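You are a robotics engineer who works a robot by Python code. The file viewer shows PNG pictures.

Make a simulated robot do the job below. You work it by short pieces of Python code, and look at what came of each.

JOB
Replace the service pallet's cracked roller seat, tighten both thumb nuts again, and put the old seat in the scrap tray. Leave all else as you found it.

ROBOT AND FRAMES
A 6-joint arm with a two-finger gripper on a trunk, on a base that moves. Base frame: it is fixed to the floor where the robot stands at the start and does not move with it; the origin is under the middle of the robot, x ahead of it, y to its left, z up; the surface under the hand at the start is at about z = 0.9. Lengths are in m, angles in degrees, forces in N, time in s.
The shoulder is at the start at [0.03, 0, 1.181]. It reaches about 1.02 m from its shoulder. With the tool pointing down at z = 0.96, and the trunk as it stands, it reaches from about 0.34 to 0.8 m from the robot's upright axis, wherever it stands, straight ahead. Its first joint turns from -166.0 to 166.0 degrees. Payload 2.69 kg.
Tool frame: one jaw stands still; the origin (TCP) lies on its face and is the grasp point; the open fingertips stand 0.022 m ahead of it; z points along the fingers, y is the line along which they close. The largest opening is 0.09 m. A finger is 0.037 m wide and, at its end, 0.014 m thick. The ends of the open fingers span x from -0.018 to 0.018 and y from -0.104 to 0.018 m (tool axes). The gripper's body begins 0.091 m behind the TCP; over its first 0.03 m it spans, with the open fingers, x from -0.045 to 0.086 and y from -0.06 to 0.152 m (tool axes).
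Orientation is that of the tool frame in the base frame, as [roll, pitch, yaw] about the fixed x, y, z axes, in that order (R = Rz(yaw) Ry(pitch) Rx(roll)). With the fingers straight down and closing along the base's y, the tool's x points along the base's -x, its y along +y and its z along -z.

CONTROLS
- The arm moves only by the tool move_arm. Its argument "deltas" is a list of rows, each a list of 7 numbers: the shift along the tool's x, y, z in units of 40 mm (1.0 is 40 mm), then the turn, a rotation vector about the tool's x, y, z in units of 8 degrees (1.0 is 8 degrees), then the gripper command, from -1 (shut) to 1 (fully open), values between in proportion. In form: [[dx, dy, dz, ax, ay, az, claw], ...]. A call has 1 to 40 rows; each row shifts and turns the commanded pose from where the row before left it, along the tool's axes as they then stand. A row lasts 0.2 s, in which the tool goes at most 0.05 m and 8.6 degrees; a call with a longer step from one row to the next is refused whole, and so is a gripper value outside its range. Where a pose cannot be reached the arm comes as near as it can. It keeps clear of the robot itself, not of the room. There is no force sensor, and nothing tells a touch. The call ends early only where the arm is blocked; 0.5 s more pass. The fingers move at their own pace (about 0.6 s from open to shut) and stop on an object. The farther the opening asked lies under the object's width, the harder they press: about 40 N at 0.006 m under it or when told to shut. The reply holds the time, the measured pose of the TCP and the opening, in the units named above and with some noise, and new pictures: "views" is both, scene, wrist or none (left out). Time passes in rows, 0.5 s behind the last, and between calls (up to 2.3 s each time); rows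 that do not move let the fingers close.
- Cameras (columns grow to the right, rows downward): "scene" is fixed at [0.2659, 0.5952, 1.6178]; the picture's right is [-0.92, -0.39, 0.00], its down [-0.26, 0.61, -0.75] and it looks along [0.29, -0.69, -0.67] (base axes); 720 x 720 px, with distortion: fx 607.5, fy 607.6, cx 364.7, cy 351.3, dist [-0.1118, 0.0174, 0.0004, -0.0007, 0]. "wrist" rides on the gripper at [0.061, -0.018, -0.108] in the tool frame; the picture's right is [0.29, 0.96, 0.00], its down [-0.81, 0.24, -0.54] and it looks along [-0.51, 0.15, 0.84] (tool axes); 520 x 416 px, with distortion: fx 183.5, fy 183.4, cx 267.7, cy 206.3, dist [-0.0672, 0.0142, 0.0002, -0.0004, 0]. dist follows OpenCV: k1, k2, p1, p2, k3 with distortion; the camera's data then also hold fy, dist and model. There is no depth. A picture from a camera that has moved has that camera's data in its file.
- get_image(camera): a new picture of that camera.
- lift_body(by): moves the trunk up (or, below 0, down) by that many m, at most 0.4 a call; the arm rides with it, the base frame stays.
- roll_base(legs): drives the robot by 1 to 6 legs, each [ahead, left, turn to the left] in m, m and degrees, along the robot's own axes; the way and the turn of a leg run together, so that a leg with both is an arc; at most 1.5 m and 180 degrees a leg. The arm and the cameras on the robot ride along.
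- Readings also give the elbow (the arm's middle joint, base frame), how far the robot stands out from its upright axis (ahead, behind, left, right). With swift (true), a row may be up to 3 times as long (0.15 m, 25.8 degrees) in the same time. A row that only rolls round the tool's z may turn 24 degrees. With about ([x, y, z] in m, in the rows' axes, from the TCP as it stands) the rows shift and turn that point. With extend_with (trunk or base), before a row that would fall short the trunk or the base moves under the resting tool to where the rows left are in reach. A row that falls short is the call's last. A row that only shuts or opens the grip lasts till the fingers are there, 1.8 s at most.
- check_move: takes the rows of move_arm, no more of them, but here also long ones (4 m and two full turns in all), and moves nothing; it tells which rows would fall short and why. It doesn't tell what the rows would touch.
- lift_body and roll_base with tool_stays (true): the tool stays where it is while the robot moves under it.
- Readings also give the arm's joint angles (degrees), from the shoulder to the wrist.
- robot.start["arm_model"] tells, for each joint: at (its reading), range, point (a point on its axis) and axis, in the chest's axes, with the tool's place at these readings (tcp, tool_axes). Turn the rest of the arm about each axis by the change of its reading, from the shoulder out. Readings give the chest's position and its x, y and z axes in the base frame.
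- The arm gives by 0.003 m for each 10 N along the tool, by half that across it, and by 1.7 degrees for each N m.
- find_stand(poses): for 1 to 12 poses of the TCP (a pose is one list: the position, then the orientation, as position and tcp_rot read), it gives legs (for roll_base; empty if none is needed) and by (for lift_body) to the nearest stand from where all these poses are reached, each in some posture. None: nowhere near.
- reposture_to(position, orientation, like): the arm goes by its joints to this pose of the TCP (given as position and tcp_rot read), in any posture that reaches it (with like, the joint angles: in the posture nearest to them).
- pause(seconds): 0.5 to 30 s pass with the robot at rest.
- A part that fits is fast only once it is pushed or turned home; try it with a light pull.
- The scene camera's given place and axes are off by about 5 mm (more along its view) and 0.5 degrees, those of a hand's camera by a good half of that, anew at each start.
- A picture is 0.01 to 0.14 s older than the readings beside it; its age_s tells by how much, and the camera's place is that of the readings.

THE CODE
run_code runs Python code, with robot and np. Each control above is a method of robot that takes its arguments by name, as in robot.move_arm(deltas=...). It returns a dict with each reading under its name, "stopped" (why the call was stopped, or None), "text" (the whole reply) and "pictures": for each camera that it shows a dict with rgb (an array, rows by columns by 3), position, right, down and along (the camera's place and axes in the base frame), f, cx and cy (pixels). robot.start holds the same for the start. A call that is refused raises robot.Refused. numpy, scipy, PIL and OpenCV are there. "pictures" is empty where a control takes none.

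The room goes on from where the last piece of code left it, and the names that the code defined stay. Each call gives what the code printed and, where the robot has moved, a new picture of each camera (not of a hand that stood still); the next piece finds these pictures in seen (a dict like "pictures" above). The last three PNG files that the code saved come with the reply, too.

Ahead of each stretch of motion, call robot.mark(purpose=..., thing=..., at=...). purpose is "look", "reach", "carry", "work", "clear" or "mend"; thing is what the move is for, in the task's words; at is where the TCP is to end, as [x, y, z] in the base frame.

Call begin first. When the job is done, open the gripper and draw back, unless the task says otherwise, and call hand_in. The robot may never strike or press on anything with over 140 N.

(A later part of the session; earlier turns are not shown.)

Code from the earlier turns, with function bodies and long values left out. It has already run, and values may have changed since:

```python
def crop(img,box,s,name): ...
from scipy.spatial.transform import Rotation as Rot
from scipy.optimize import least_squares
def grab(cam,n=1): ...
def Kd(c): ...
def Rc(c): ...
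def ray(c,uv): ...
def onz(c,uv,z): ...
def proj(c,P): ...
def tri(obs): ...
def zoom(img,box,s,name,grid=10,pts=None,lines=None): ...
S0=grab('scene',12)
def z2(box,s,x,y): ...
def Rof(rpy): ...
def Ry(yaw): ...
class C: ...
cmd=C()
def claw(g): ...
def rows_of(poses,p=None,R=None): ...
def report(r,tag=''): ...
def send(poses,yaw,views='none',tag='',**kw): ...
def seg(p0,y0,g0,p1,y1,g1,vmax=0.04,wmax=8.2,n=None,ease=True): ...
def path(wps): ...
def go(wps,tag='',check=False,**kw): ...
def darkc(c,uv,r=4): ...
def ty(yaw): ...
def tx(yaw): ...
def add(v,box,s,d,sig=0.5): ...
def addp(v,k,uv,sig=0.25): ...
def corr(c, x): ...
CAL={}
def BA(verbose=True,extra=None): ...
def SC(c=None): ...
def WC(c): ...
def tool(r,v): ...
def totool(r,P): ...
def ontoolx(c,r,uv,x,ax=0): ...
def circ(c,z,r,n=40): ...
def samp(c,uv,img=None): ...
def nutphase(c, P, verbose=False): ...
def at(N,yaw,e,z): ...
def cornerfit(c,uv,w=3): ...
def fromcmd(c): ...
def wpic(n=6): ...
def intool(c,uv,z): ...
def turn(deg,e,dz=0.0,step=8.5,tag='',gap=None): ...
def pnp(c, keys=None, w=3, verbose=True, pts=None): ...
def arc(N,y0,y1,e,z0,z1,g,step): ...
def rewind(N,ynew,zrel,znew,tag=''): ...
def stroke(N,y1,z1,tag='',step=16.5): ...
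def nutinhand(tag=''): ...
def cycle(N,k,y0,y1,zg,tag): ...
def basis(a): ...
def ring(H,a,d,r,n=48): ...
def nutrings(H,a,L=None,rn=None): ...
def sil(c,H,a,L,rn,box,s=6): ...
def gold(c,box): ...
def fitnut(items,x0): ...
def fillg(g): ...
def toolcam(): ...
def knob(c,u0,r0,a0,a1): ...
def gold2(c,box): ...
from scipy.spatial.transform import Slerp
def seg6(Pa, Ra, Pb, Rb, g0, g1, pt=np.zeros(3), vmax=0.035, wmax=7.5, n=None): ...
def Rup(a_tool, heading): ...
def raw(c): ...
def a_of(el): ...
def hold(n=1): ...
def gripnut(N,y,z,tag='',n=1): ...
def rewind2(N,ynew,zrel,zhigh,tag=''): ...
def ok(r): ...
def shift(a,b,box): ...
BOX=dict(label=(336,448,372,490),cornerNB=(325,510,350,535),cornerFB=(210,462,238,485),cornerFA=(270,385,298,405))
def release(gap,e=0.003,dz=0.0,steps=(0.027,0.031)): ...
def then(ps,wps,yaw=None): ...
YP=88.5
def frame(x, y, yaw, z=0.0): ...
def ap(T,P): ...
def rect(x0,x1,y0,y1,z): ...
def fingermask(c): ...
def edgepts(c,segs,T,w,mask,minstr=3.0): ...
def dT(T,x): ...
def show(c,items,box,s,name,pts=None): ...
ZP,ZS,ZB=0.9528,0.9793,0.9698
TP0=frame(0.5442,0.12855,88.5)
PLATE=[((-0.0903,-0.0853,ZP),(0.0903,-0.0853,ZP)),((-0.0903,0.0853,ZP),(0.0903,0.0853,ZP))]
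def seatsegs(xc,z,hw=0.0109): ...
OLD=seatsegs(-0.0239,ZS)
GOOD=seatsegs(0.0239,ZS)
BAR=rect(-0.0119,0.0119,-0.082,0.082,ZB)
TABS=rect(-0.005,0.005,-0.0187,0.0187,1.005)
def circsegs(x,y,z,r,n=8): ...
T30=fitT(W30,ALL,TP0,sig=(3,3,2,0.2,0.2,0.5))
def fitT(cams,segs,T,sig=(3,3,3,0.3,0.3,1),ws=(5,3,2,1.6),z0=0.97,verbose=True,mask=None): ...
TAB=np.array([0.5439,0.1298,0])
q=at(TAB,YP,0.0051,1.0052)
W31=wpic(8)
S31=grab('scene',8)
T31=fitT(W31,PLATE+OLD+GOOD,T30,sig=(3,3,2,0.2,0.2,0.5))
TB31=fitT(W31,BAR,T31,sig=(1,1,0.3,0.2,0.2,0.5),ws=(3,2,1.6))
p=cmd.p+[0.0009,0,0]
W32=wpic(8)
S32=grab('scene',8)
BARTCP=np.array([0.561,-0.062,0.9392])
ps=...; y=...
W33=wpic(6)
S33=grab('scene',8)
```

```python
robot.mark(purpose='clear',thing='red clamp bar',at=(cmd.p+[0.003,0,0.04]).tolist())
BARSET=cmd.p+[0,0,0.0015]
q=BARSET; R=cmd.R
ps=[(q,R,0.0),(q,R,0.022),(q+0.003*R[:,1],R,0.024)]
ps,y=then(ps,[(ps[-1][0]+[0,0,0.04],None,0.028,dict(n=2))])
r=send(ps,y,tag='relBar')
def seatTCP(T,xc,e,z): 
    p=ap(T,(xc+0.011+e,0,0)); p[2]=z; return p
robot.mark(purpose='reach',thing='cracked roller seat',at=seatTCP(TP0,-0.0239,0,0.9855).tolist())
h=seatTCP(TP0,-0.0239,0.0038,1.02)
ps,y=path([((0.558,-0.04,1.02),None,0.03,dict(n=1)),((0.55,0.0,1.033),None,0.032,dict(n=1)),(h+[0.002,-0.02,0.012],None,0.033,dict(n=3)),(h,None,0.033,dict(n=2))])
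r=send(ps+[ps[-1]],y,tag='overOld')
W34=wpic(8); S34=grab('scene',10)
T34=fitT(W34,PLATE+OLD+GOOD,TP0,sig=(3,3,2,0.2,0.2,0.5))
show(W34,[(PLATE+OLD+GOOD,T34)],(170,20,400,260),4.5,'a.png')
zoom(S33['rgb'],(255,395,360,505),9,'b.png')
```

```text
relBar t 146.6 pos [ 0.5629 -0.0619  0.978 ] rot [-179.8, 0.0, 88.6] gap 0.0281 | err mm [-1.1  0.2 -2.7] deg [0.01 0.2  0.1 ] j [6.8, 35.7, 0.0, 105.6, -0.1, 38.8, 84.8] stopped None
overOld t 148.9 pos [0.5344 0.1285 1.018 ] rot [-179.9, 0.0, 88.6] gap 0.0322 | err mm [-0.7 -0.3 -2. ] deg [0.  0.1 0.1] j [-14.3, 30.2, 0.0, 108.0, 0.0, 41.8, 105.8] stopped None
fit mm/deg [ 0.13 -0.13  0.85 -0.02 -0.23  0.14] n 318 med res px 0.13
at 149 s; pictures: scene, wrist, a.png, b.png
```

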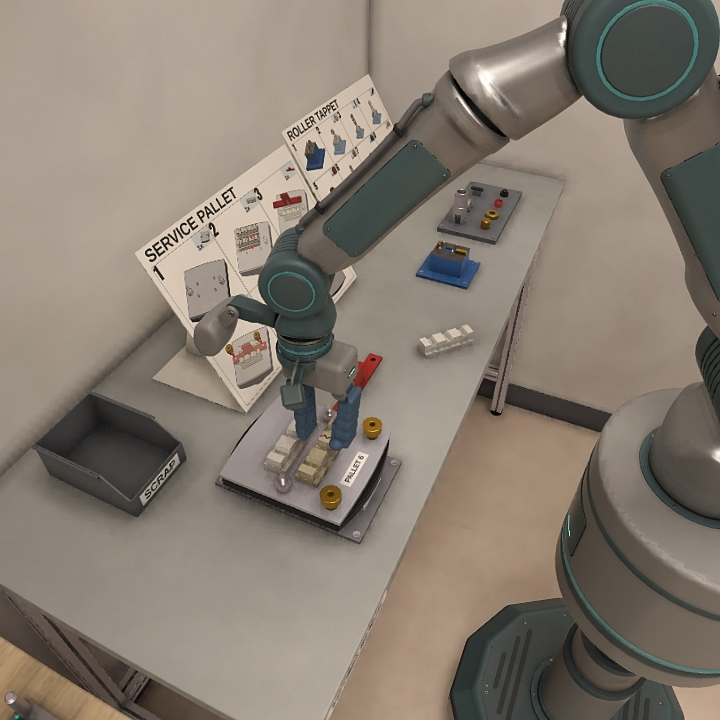

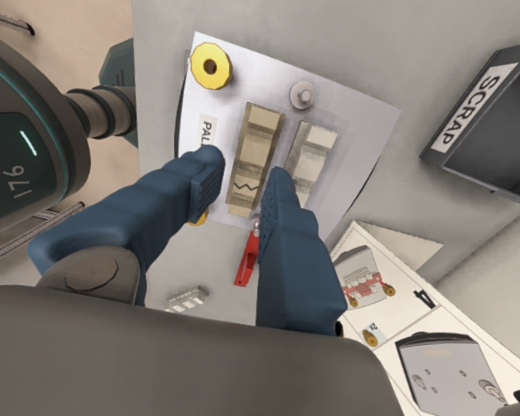

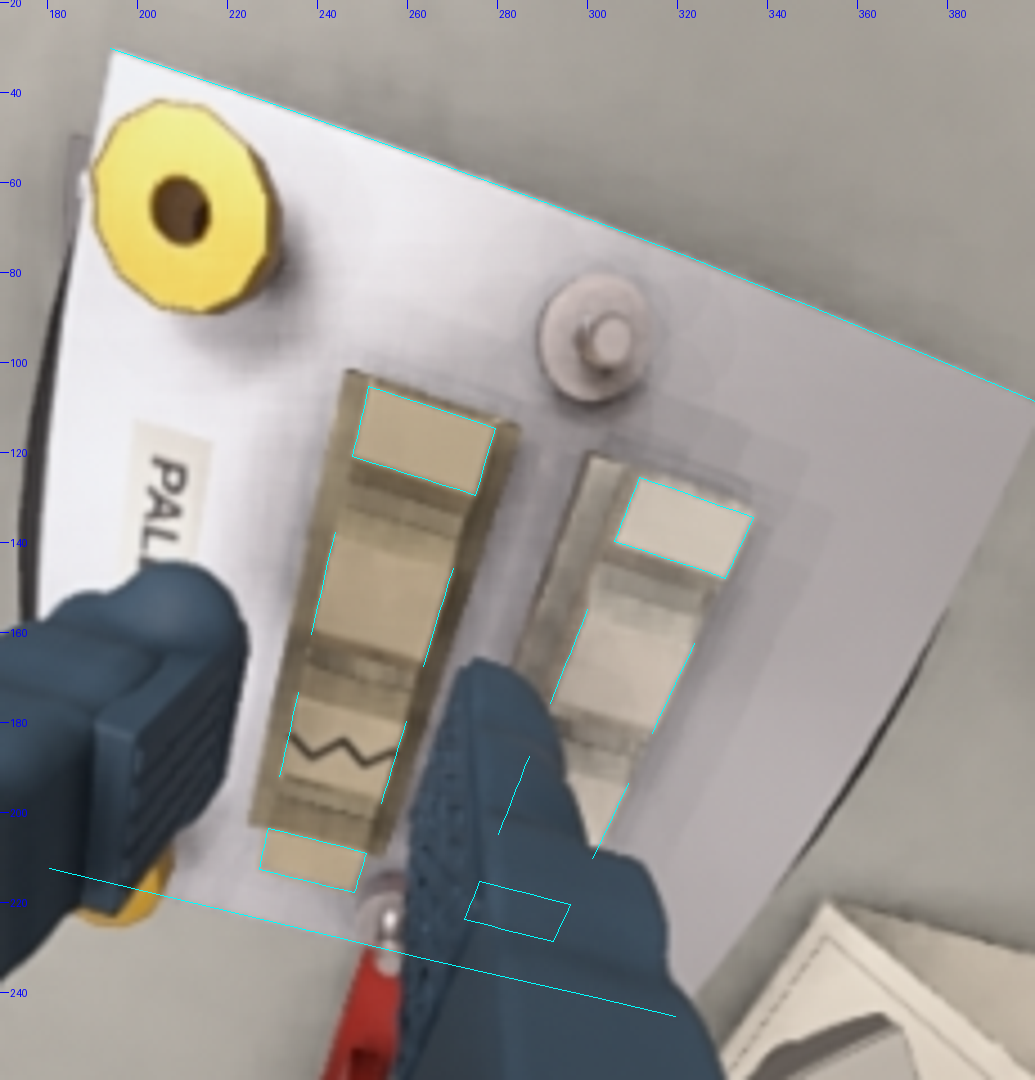

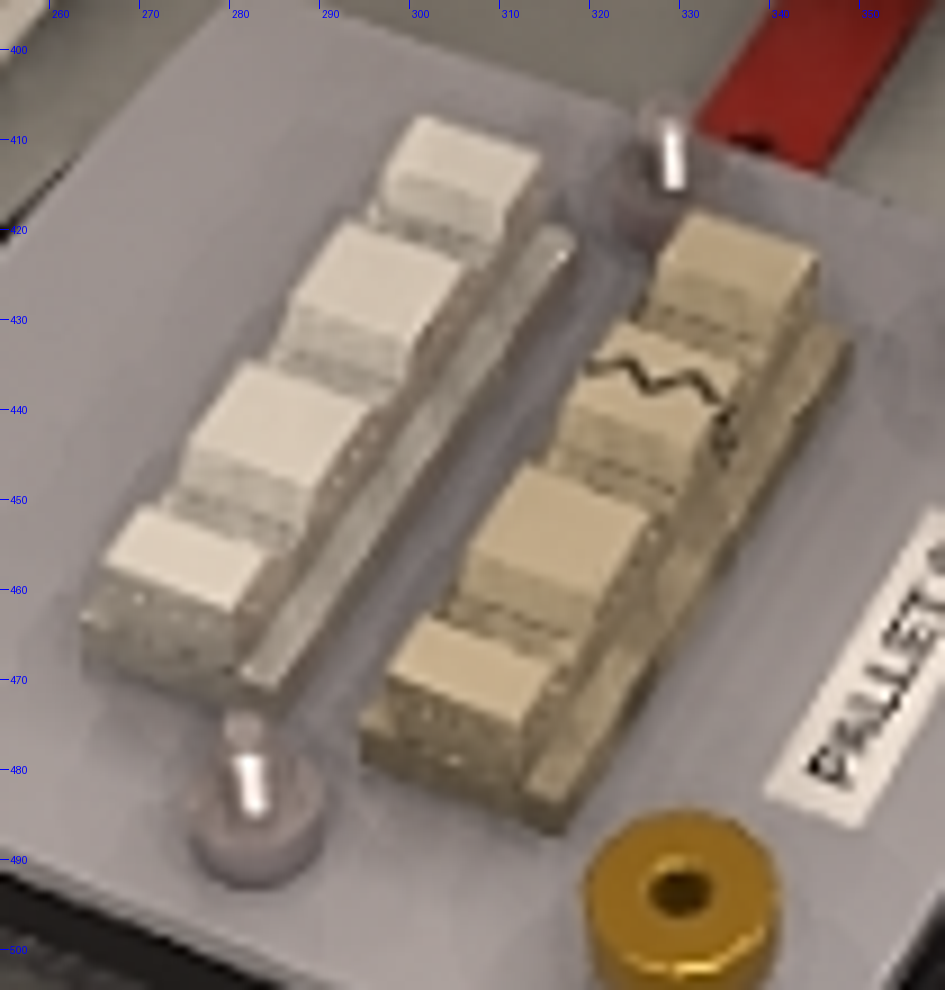

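```python
Ti=np.linalg.inv(TP0)
def onplane(c,uv,T,ax,val):
    Ti=np.linalg.inv(T); o=ap(Ti,c['position']); v=ray(c,uv)@Ti[:3,:3].T
    return o+v*((val-o[ax])/v[:,ax])[:,None]
print(np.round(onplane(SC(),[z2((255,395),9,*p) for p in [(525,797),(568,806),(557,836),(520,722),(360,726),(245,680),(278,688),(235,610)]],TP0,1,0.0497)*1e3,1))
Told=fitT(W34,OLD,T34,sig=(1,1,0.2,0.1,0.1,0.5),ws=(2,1.6))
ZG=0.987
ps,y=path([(seatTCP(Told,-0.0239,0.0036,ZG+0.004),None,0.032,dict(n=4)),(seatTCP(Told,-0.0239,0.0030,ZG),None,0.032,dict(n=1))])
q=seatTCP(Told,-0.0239,0.0001,ZG); ps+=[(q,Ry(YP),0.028),(q,Ry(YP),0.025),(q,Ry(YP),0.014)]
r=send(ps,y,tag='gripOld')
W35=wpic(8); S35=grab('scene',10); OLDGRIP=cmd.p.copy()
T35=fitT(W35,PLATE+GOOD,T34,sig=(3,3,2,0.2,0.2,0.5)); TO35=fitT(W35,OLD,T35,sig=(1,1,0.2,0.1,0.1,0.5),ws=(3,2,1.6))
show(W35,[(PLATE+GOOD,T35),(OLD,TO35)],(170,20,400,270),4.2,'a.png')
zoom(S35['rgb'],(255,395,365,505),8,'b.png')
```

```text
[[-35.3  49.7 961.4]
 [-42.5  49.7 963.4]
 [-40.2  49.7 954.6]
 [-35.6  49.7 979.7]
 [ -7.8  49.7 963.2]
 [ 11.7  49.7 963.5]
 [  5.9  49.7 964.8]
 [ 11.6  49.7 980.3]]
fit mm/deg [-0.12 -0.02 -0.    0.    0.   -0.21] n 112 med res px 0.2
gripOld t 151.4 pos [0.5322 0.1274 0.9853] rot [-179.5, -0.1, 88.5] gap 0.0211 | err mm [-3.1 -1.  -1.7] deg [0.11 0.5  0.  ] j [-14.1, 33.4, 0.0, 109.0, 0.2, 37.8, 105.5] stopped None
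fit mm/deg [ 2.7   1.38  0.79 -0.05 -0.03  0.12] n 247 med res px 0.11
fit mm/deg [ 1.07 -0.42  0.2  -0.02  0.03 -0.3 ] n 113 med res px 0.2
at 151 s; pictures: scene, wrist, a.png, b.png
```

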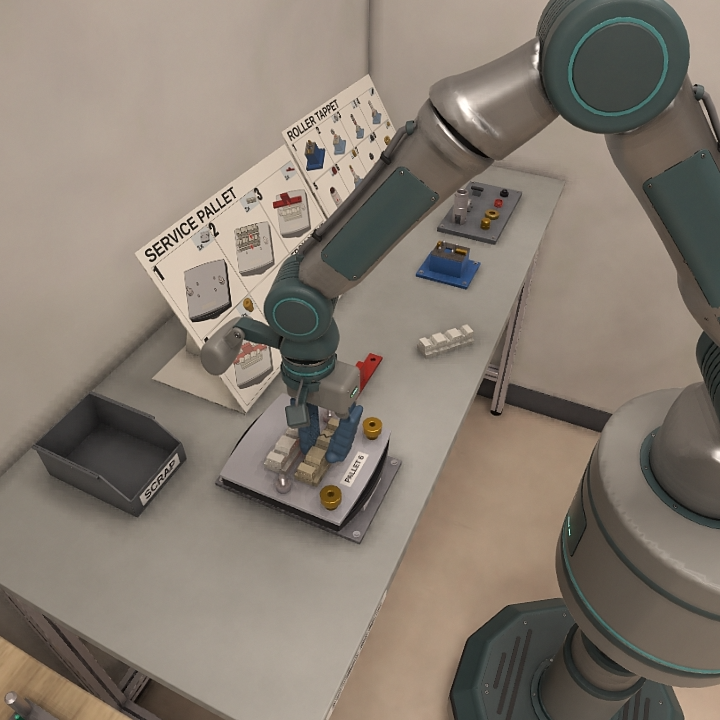

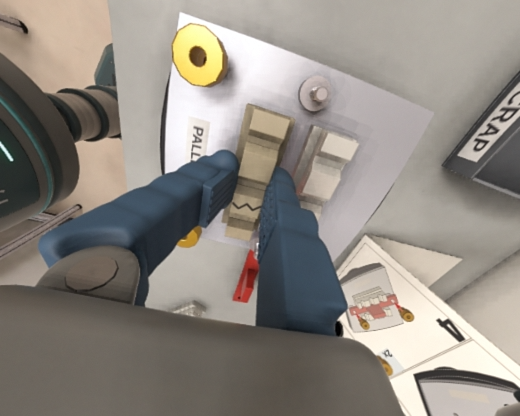

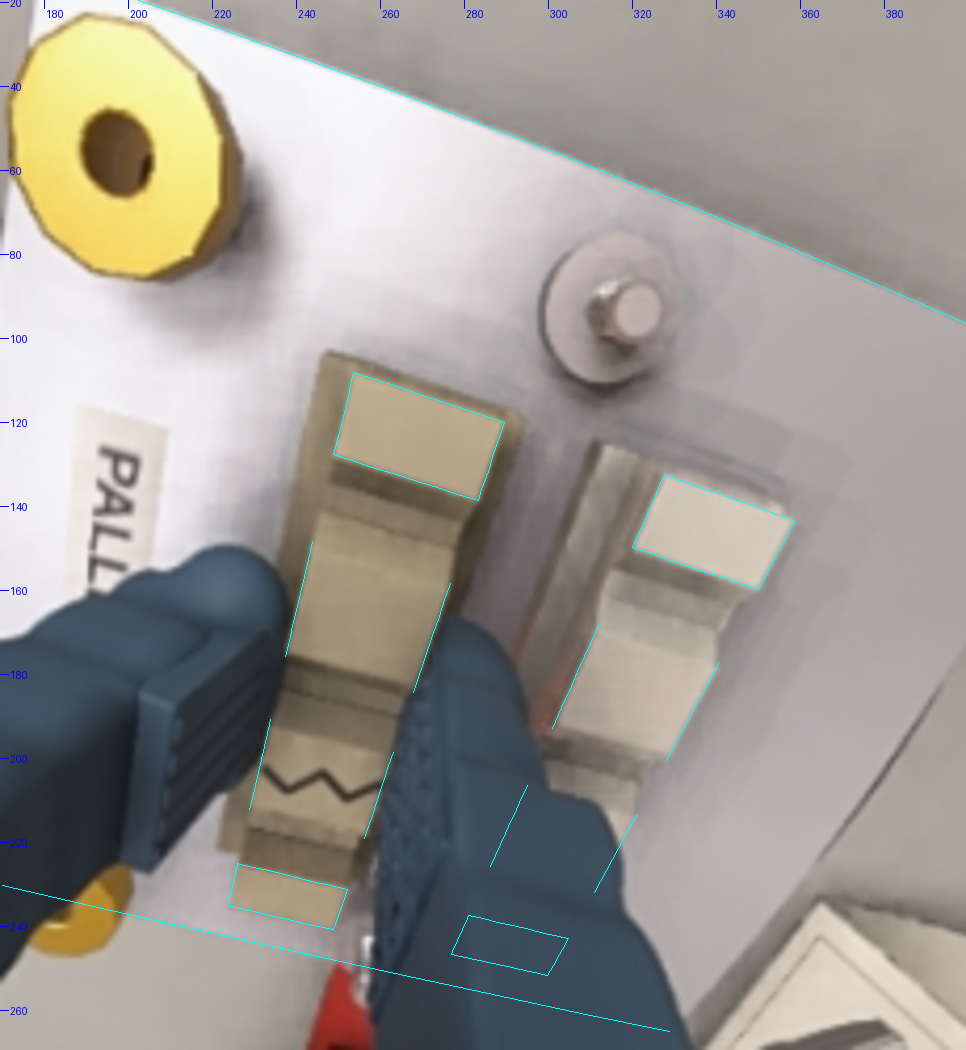

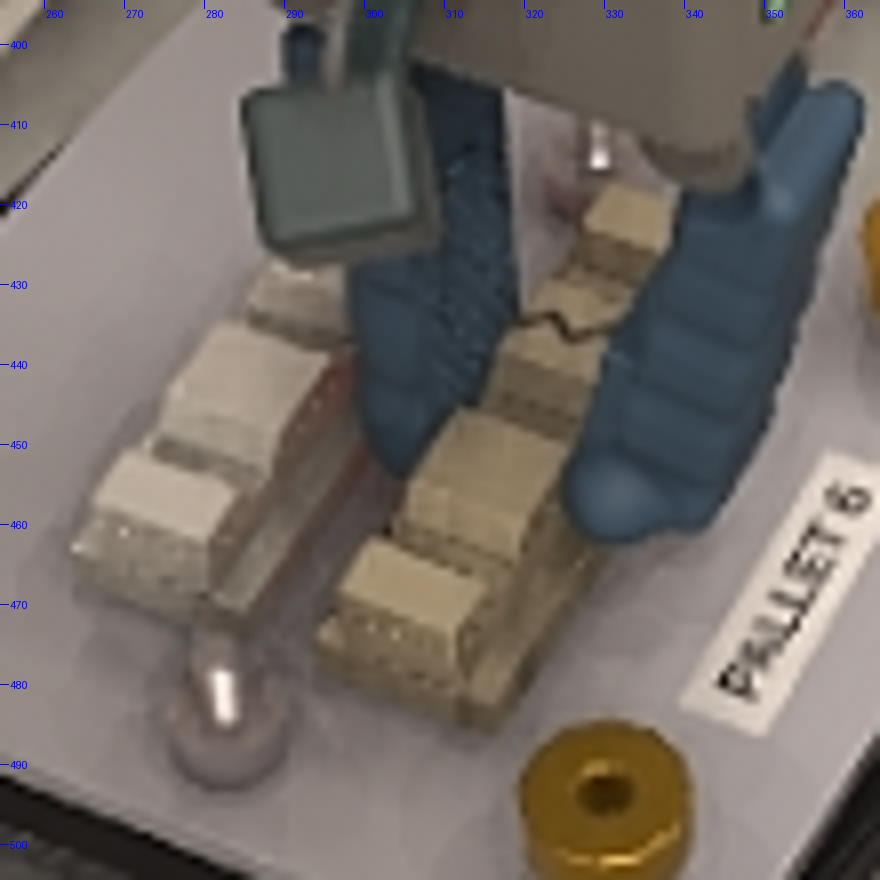

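```python
def seatTCP(T,xc,e,z): 
    p=ap(T,(xc+0.011+e,0,ZS-0.006)); p[2]=z; return p
print(cmd.p,seatTCP(TP0,-0.0239,0,ZG))
SCR=onz(SC(),[(184,457),(137,515),(50,474),(97,423)],0.899); print(SCR)
print(tri([(SC(),(89.5,392.5)),(CAL['cams']['W1'],z2((0,0),2.4,1058,620))]),tri([(SC(),(32,446)),(CAL['cams']['W1'],z2((0,0),2.4,1238,550))]))
print(tri([(SC(),(180,442)),(CAL['cams']['W1'],z2((0,0),2.4,990,447))]),tri([(SC(),(130.5,501)),(CAL['cams']['W1'],z2((0,0),2.4,1172,350))]))
robot.mark(purpose='carry',thing='cracked roller seat',at=[0.78,0.24,0.94])
q=cmd.p.copy(); q[0]=0.5314
ps=[(q,cmd.R,0.014)]*2
ps,y=then(ps,[(q+[0,0,0.004],None,None,dict(n=1)),(q+[0,0,0.012],None,None,dict(n=2)),(q+[0,0,0.04],None,None,dict(n=2))])
r=send(ps,y,tag='liftOld')
W36=wpic(8); S36=grab('scene',10)
print({nm:shift(S33,S36,b)[0] for nm,b in BOX.items() if nm in('cornerNB','cornerFB')})
zoom(W36['rgb'],(170,20,400,270),4.2,'a.png',grid=20)
zoom(S36['rgb'],(255,395,365,505),8,'b.png')
```

```text
[0.5353 0.1284 0.987 ] [0.5313 0.1289 0.987 ]
[[0.7334 0.1745 0.899 ]
 [0.7344 0.2874 0.899 ]
 [0.9012 0.285  0.899 ]
 [0.9041 0.1747 0.899 ]]
(array([0.896 , 0.171 , 0.9685]), [array([0., 0.]), array([0., 0.])]) (array([0.8962, 0.2904, 0.9719]), [array([0.09, 0.19]), array([0.08, 0.17])])
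(array([0.7278, 0.1778, 0.9394]), [array([0.34, 0.4 ]), array([0.2 , 0.44])]) (array([0.7307, 0.2901, 0.9385]), [array([0.01, 0.01]), array([0.01, 0.01])])
liftOld t 153.3 pos [0.5296 0.1268 1.0255] rot [-179.9, -0.1, 88.5] gap 0.0211 | err mm [-1.8 -1.6 -1.5] deg [0.1 0.1 0. ] j [-14.3, 29.0, 0.0, 108.7, 0.0, 42.2, 105.8] stopped None
{'cornerNB': array([0.03, 0.04], dtype=float32), 'cornerFB': array([-0.02,  0.1 ], dtype=float32)}
at 153 s; pictures: scene, wrist, a.png, b.png
```

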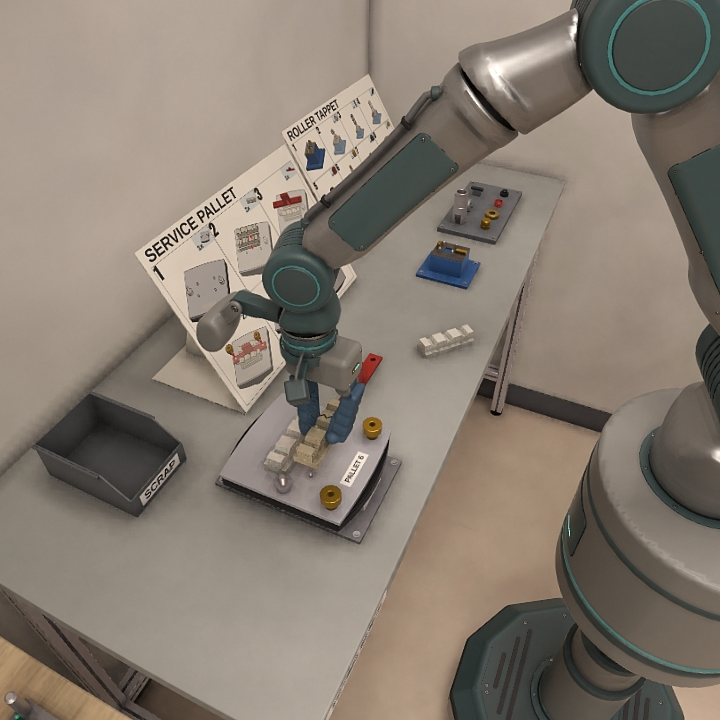

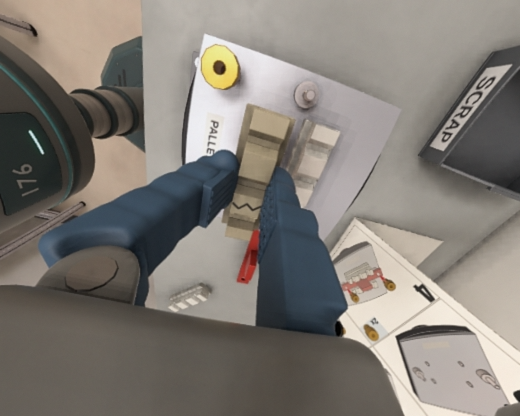

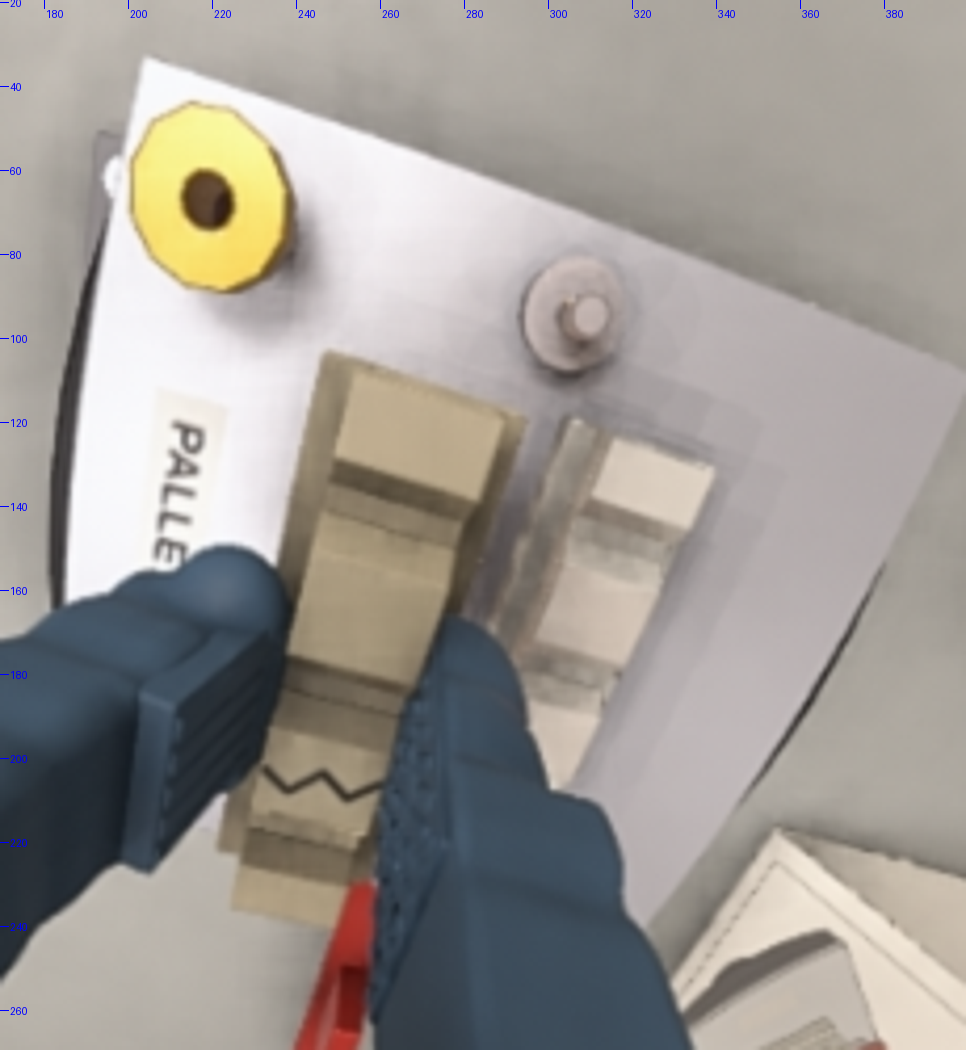

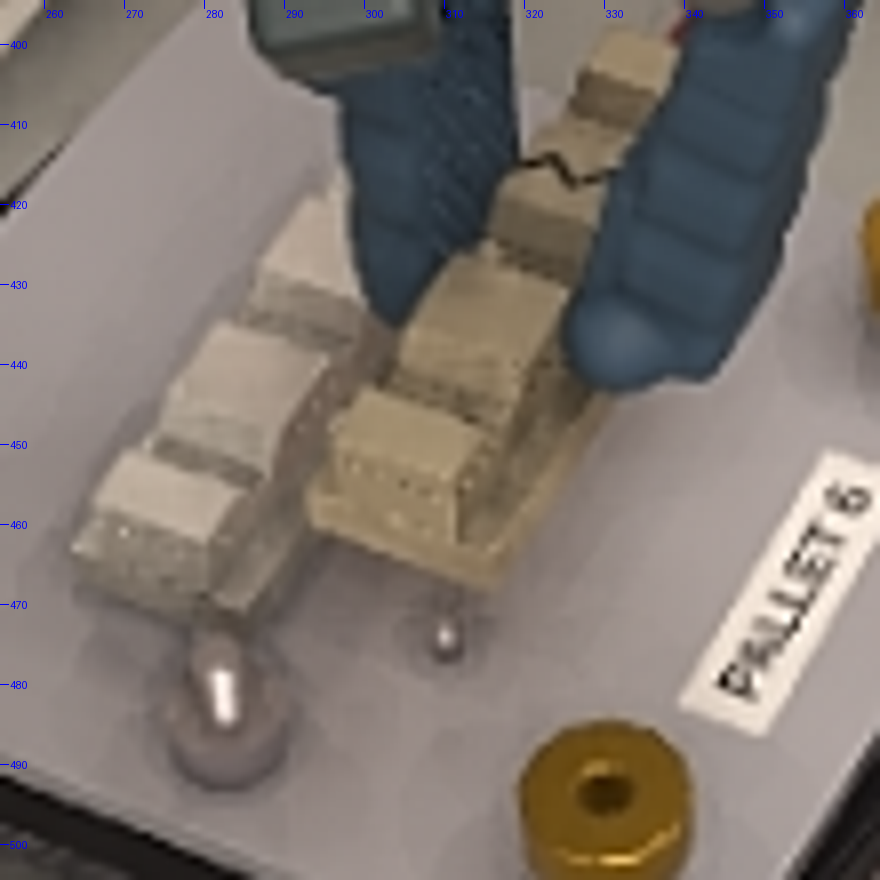

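```python
def Rtilt(yaw,t): return Rot.from_euler('y',-t,degrees=True).as_matrix()@Ry(yaw)
S_t=np.array([0.0012,-0.011,0.0325])   # seat's underside centre in the tool frame
for t in (0,3,5,7,9):
    R=Rtilt(180,t); B=np.array([0.793,0.238,0.902+0.05*np.sin(np.radians(t))])
    P0=cmd.p+cmd.R@S_t
    ps=seg6(P0,cmd.R,B+[-0.012,0,0.092],R,0.014,0.014,S_t,wmax=8.3)+seg6(B+[-0.012,0,0.092],R,B,R,0.014,0.014,S_t,n=6)
    print(t,ps[-1][0],robot.check_move(deltas=rows_of(ps))['text'])
```

```text
0 [0.7942 0.249  0.9345] would fall short: row 13, 18 (row 13: the arm is stretched; short by 0.01 m and 3.0 degrees; no clear posture reaches the last pose from here; it does with the base 0.1 m ahead and 0.0 to the left; it does with the tool turned by [21.0, -21.0, 0.0] degrees about the base axes; with extend_with the robot looks for a place from which the rows are in reach)
3 [0.7925 0.249  0.9371] would fall short: row 19 (row 19: the arm is stretched; short by 0.01 m and 0.0 degrees; no clear posture reaches the last pose from here; it does with the base 0.1 m ahead and 0.0 to the left; it does with the tool turned by [21.0, -21.0, 1.0] degrees about the base axes; with extend_with the robot looks for a place from which the rows are in reach)
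5 [0.7914 0.249  0.9388] every row is in reach
7 [0.7902 0.249  0.9405] every row is in reach
9 [0.7891 0.249  0.9421] every row is in reach
at 153 s; pictures: scene, wrist
```

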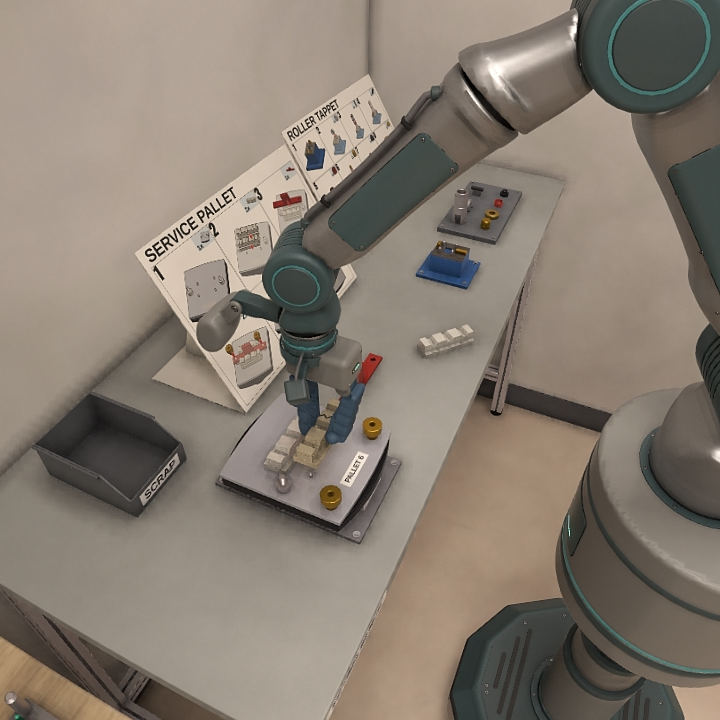

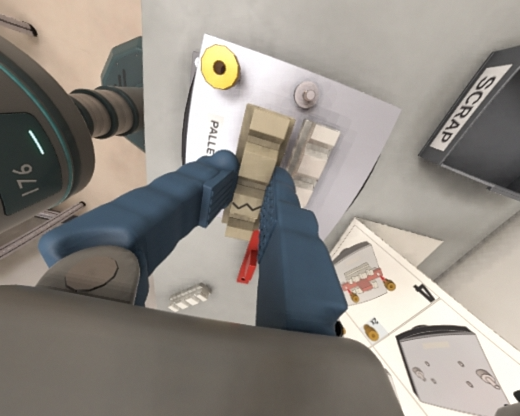

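```python
RS=Rtilt(180,6); BS=np.array([0.794,0.239,0.9025+0.05*np.sin(np.radians(6))])
P0=cmd.p+cmd.R@S_t
ps=seg6(P0,cmd.R,BS+[-0.010,0,0.085],RS,0.014,0.014,S_t,wmax=8.2)
r=send(ps+[ps[-1]],180,tag='overTray')
W37=wpic(6); S37=grab('scene',12)
def box3(x0,x1,y0,y1,z): return rect(x0,x1,y0,y1,z)
I4=np.eye(4)
land=box3(BS[0]-0.05,BS[0]+0.05,BS[1]-0.017,BS[1]+0.017,0.902)
show(W37,[(land+box3(0.733,0.90,0.176,0.287,0.902),I4)],(130,60,400,300),4,'a.png')
show(SC(S37),[(land,I4)],(20,330,220,530),5,'b.png')
zoom(S37['rgb'],(255,395,365,505),8,'c.png')
```

```text
overTray t 157.0 pos [0.7807 0.2484 1.0238] rot [-179.9, 6.2, 179.6] gap 0.0211 | err mm [-1.1 -1.6 -1.4] deg [-0.1  -0.2  -0.41] j [-18.9, 66.5, 0.0, 35.9, -2.3, 71.6, 19.8] stopped None
at 157 s; pictures: scene, wrist, a.png, b.png, c.png
```

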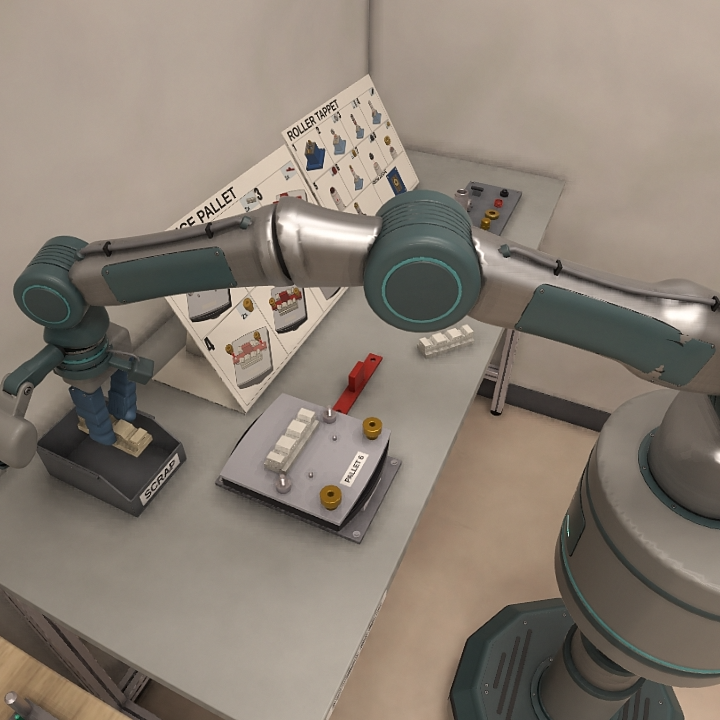

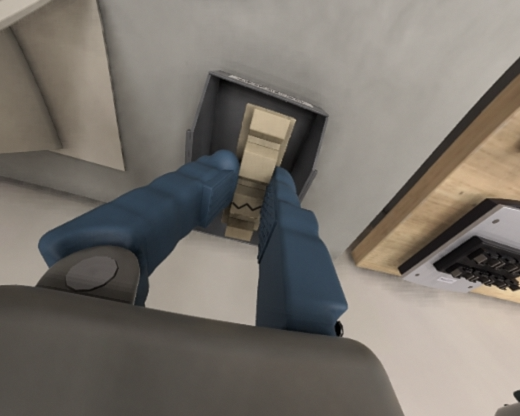

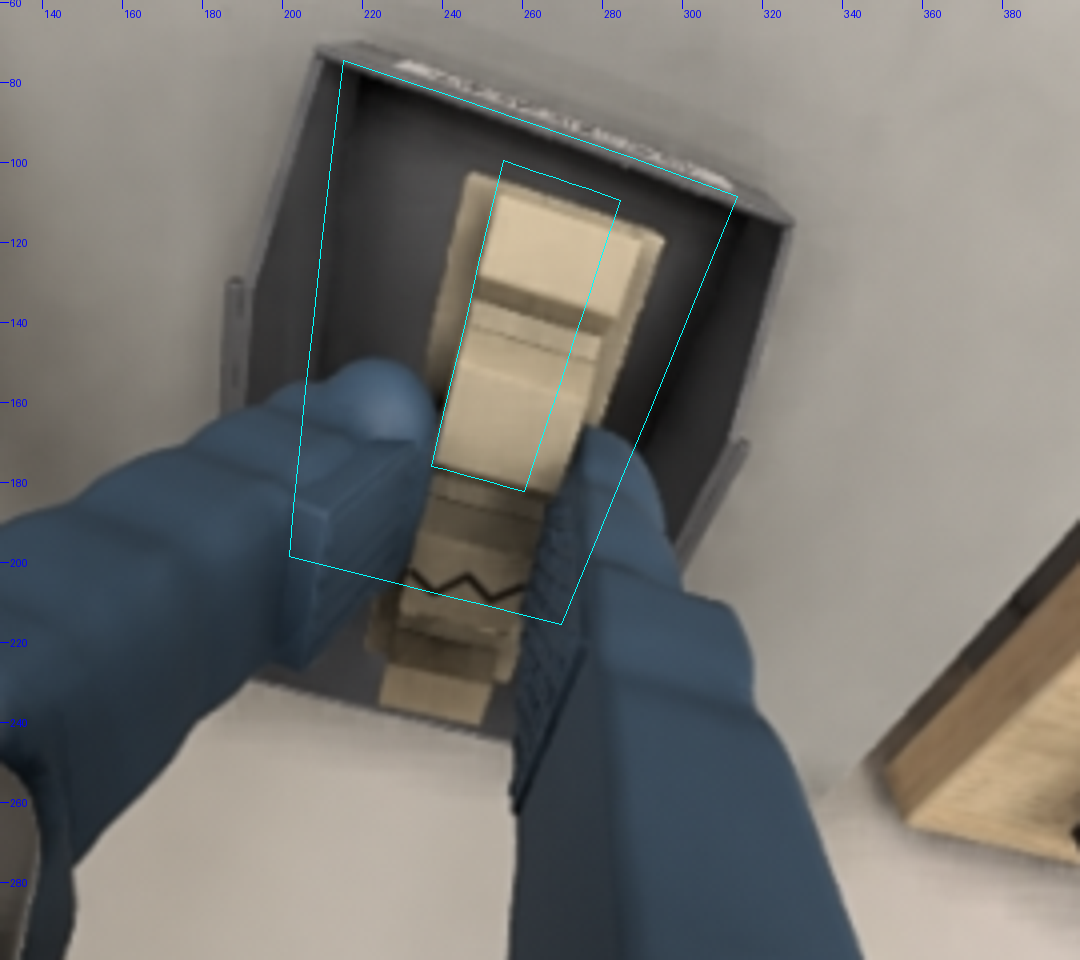

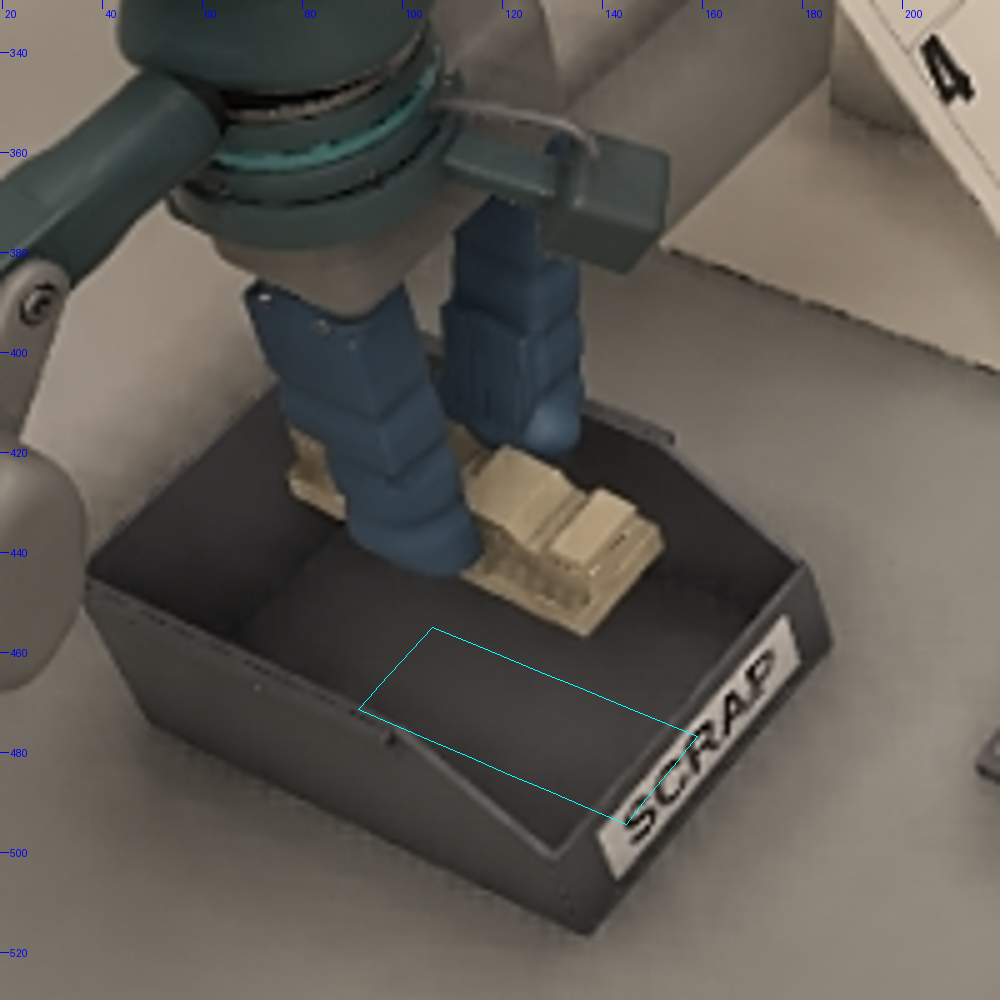

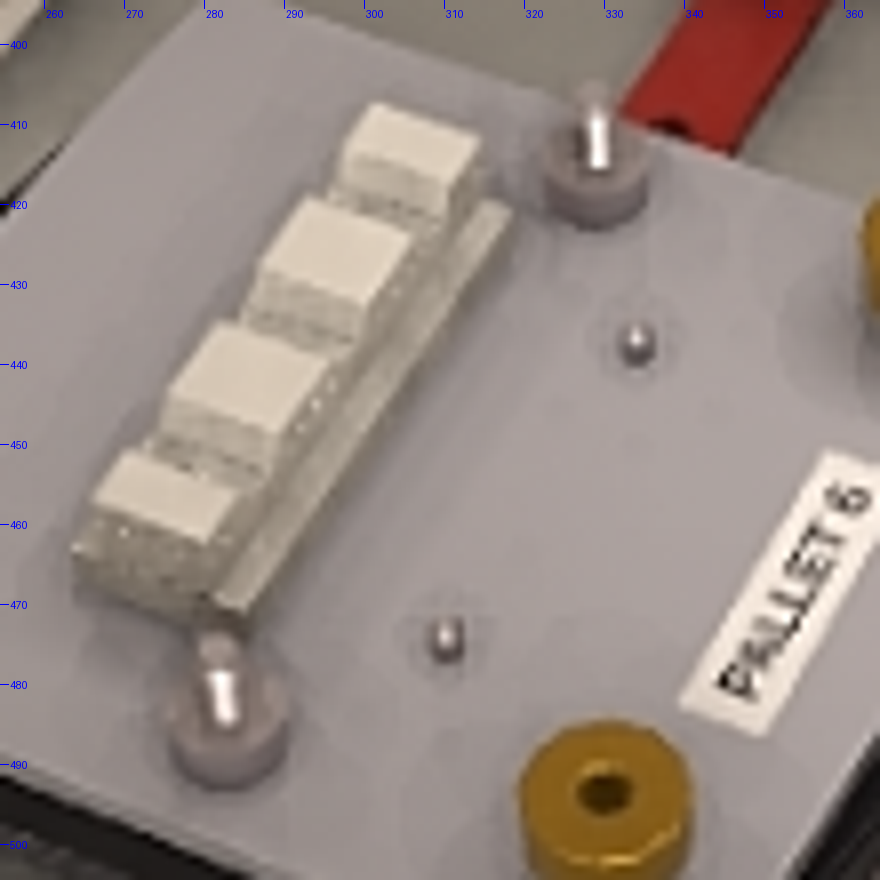

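```python
BS=np.array([0.795,0.240,0.904+0.05*np.sin(np.radians(6))])
P0=cmd.p+cmd.R@S_t
ps=seg6(P0,RS,BS+[0,0,0.008],RS,0.014,0.014,S_t,n=5)+seg6(BS+[0,0,0.008],RS,BS,RS,0.014,0.014,S_t,n=2)
print(robot.check_move(deltas=rows_of(ps))['text'])
r=send(ps+[ps[-1]],180,tag='inTray')
robot.mark(purpose='clear',thing='cracked roller seat',at=(cmd.p+[-0.012,0.003,0.085]).tolist())
q=cmd.p.copy()
ps=[(q,RS,0.024),(q,RS,0.032),(q+[0,0.003,0],RS,0.032)]
ps+=seg6(ps[-1][0],RS,q+[-0.012,0.003,0.085],RS,0.032,0.034,n=4)
r=send(ps,180,tag='outTray')
W38=wpic(4); S38=grab('scene',8)
zoom(W38['rgb'],(130,60,400,300),4,'a.png',grid=20)
zoom(S38['rgb'],(20,330,220,530),5,'b.png',grid=20)
print(shift(S0,S38,(130,440,192,520)))
```

```text
every row is in reach
inTray t 158.9 pos [0.7937 0.2503 0.9407] rot [-179.8, 6.2, 179.6] gap 0.0211 | err mm [ 0.9 -0.7 -1. ] deg [-0.2  -0.2  -0.42] j [-18.8, 75.1, 0.0, 30.9, -2.3, 68.0, 19.9] stopped None
outTray t 161.3 pos [0.7792 0.2514 1.0253] rot [180.0, 5.8, 179.9] gap 0.0346 | err mm [-1.6 -2.6 -1.4] deg [ 0.   0.2 -0.1] j [-19.1, 66.8, 0.0, 35.1, -2.0, 72.4, 19.7] stopped None
(array([ 0.08, -0.05], dtype=float32), 0.882)
at 161 s; pictures: scene, wrist, a.png, b.png
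```

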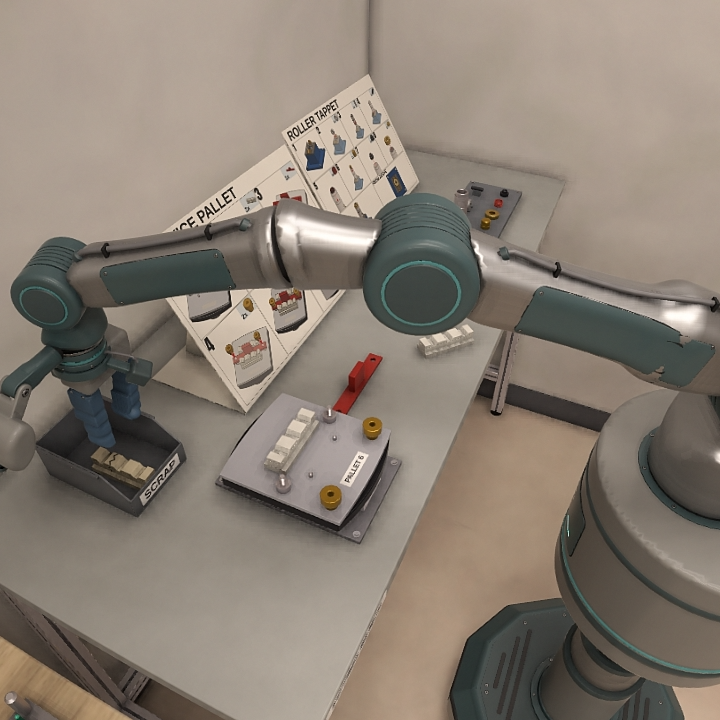

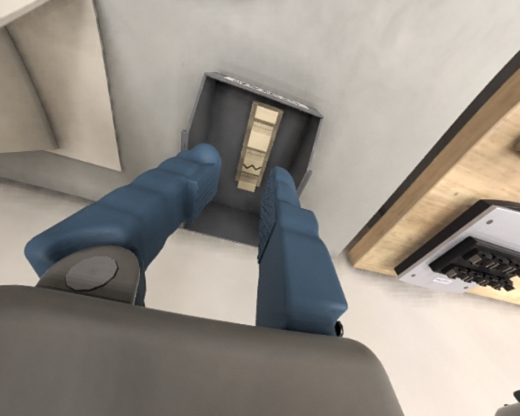

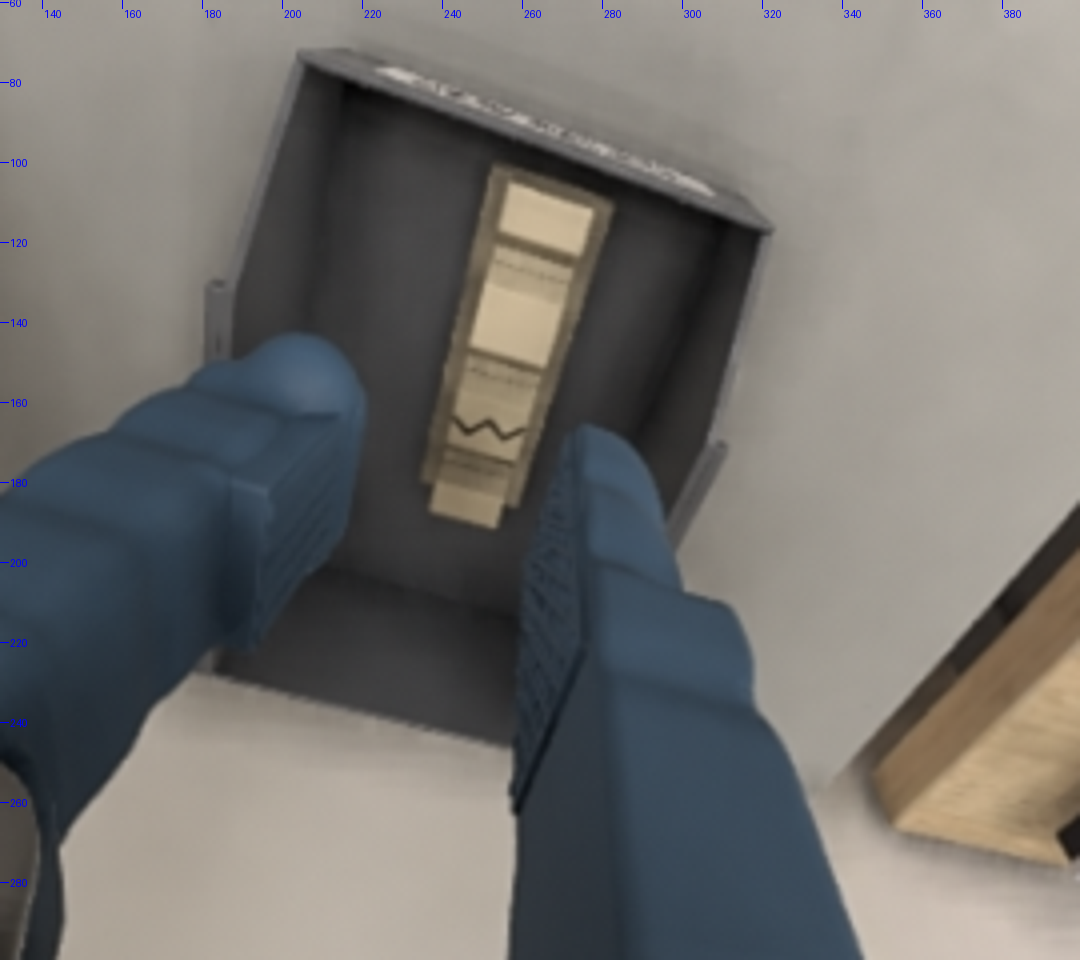

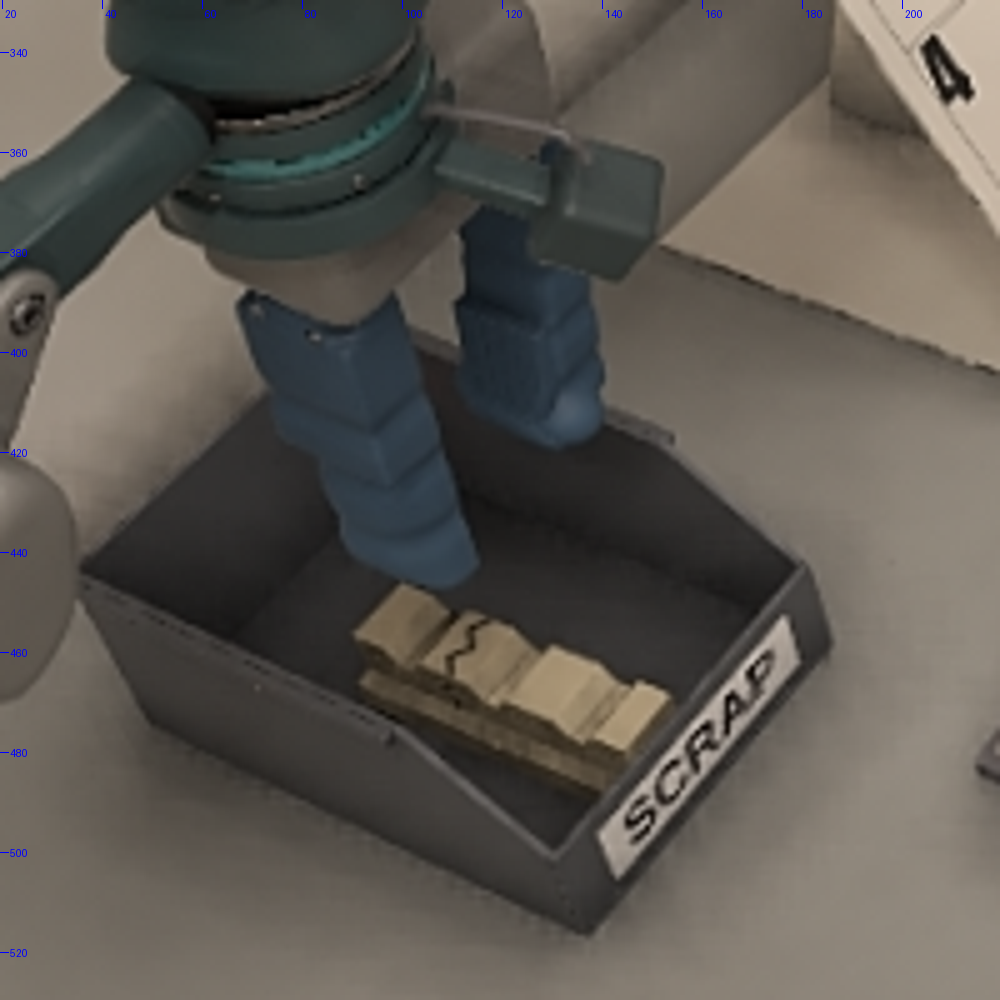

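```python
Tsc=fitT(SC(S37),PLATE+GOOD,TP0,sig=(2,2,0.05,0.02,0.02,0.4),ws=(2,1.6))
for uv in [z2((255,395),8,637,347),z2((255,395),8,446,645)]: print(np.round(onplane(SC(),[uv],Tsc,2,0.9545)*1e3,1))
zoom(S37['rgb'],(300,425,345,485),16,'c.png',grid=5,lines=[proj(SC(),ap(Tsc,circ((-0.024,y),z,0.003))) for y in (-0.035,0.035) for z in (ZP,ZP+0.006)])
TN0=frame(0.448,-0.2242,47.7); ZN=0.9265
NEW=seatsegs(0,ZN)
TN=fitT([SC(),CAL['cams']['W0']],NEW,TN0,sig=(2,2,1,0.05,0.05,1),ws=(2,1.6),z0=ZN); print(ap(TN,(0,0,ZN)),np.degrees(np.arctan2(TN[1,1],TN[0,1])))
def tcp_on(T,x,y,ztop,z): p=ap(T,(x,y,ztop)); p[2]=z; return p
def yawof(T): return float(np.degrees(np.arctan2(T[1,1],T[0,1])))
YN=yawof(TN); h=tcp_on(TN,0.011+0.006,0,ZN,0.972)
robot.mark(purpose='reach',thing='new roller seat',at=tcp_on(TN,0.011,0,ZN,0.934).tolist())
m=np.array([0.60,0.14,1.05])
ps=seg6(cmd.p,cmd.R,m,Ry(132),0.034,0.036,vmax=0.04,wmax=8.3,n=7)
ps+=seg6(m,Ry(132),h+[0.008,0.035,0.035],Ry(YN+6),0.036,0.036,n=11)+seg6(h+[0.008,0.035,0.035],Ry(YN+6),h,Ry(YN),0.036,0.036,n=3)
def smooth(ps,start,k=1):
    # resample the path evenly and round its corners
    P=np.array([start[0]]+[p[0] for p in ps]); Q=Rot.from_matrix([start[1]]+[p[1] for p in ps]); G=np.array([start[2]]+[p[2] for p in ps])
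    d=np.maximum(np.linalg.norm(np.diff(P,axis=0),axis=1)/0.044,np.degrees((Q[:-1].inv()*Q[1:]).magnitude())/8.0)+1e-6; s=np.r_[0,np.cumsum(d)]
    n=int(np.ceil(s[-1]))+1; w=np.ones(n); w[0]=w[-1]=0.5; t=np.r_[0,np.cumsum(w)/w.sum()*s[-1]].clip(0,s[-1])
    P2=np.stack([np.interp(t,s,P[:,i]) for i in range(3)],1); Q2=Slerp(s,Q)(t); G2=np.interp(t,s,G)
    for _ in range(k): P2[2:-2]=(P2[1:-3]+2*P2[2:-2]+P2[3:-1])/4
    return [(P2[i],Q2[i].as_matrix(),G2[i]) for i in range(1,len(t))]
ps=smooth(ps,(cmd.p,cmd.R,cmd.gap)); ps+=[ps[-1]]
print(len(ps),robot.check_move(deltas=rows_of(ps))['text'])
r=send(ps,YN,tag='overNew')
W39=wpic(8); S39=grab('scene',8)
TN39=fitT(W39,NEW,TN,sig=(3,3,1.5,0.1,0.1,2),z0=ZN); print(ap(TN39,(0,0,ZN)),yawof(TN39))
show(W39,[(NEW,TN39)],(190,70,330,250),6,'a.png')
```

```text
fit mm/deg [-0.08 -0.07  0.01 -0.01 -0.   -0.21] n 182 med res px 0.27
[[-23.2 -36.8 954.5]]
[[-23.4  35.3 954.5]]
fit mm/deg [-0.    0.08 -0.92  0.    0.   -0.18] n 110 med res px 0.2
[ 0.448  -0.2241  0.9256] 47.52436795672348
19 every row is in reach
overNew t 166.2 pos [ 0.4585 -0.2345  0.9707] rot [179.8, 0.0, 47.8] gap 0.0351 | err mm [-2.1  1.1 -1.3] deg [-0.13 -0.15  0.28] j [28.7, 31.9, 0.0, 115.4, 0.0, 32.3, 103.6] stopped None
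fit mm/deg [ 2.6   0.12  1.96  0.    0.   -0.1 ] n 110 med res px 0.11
[ 0.4501 -0.2258  0.9275] 47.42129586324194
at 166 s; pictures: scene, wrist, c.png, a.png
```

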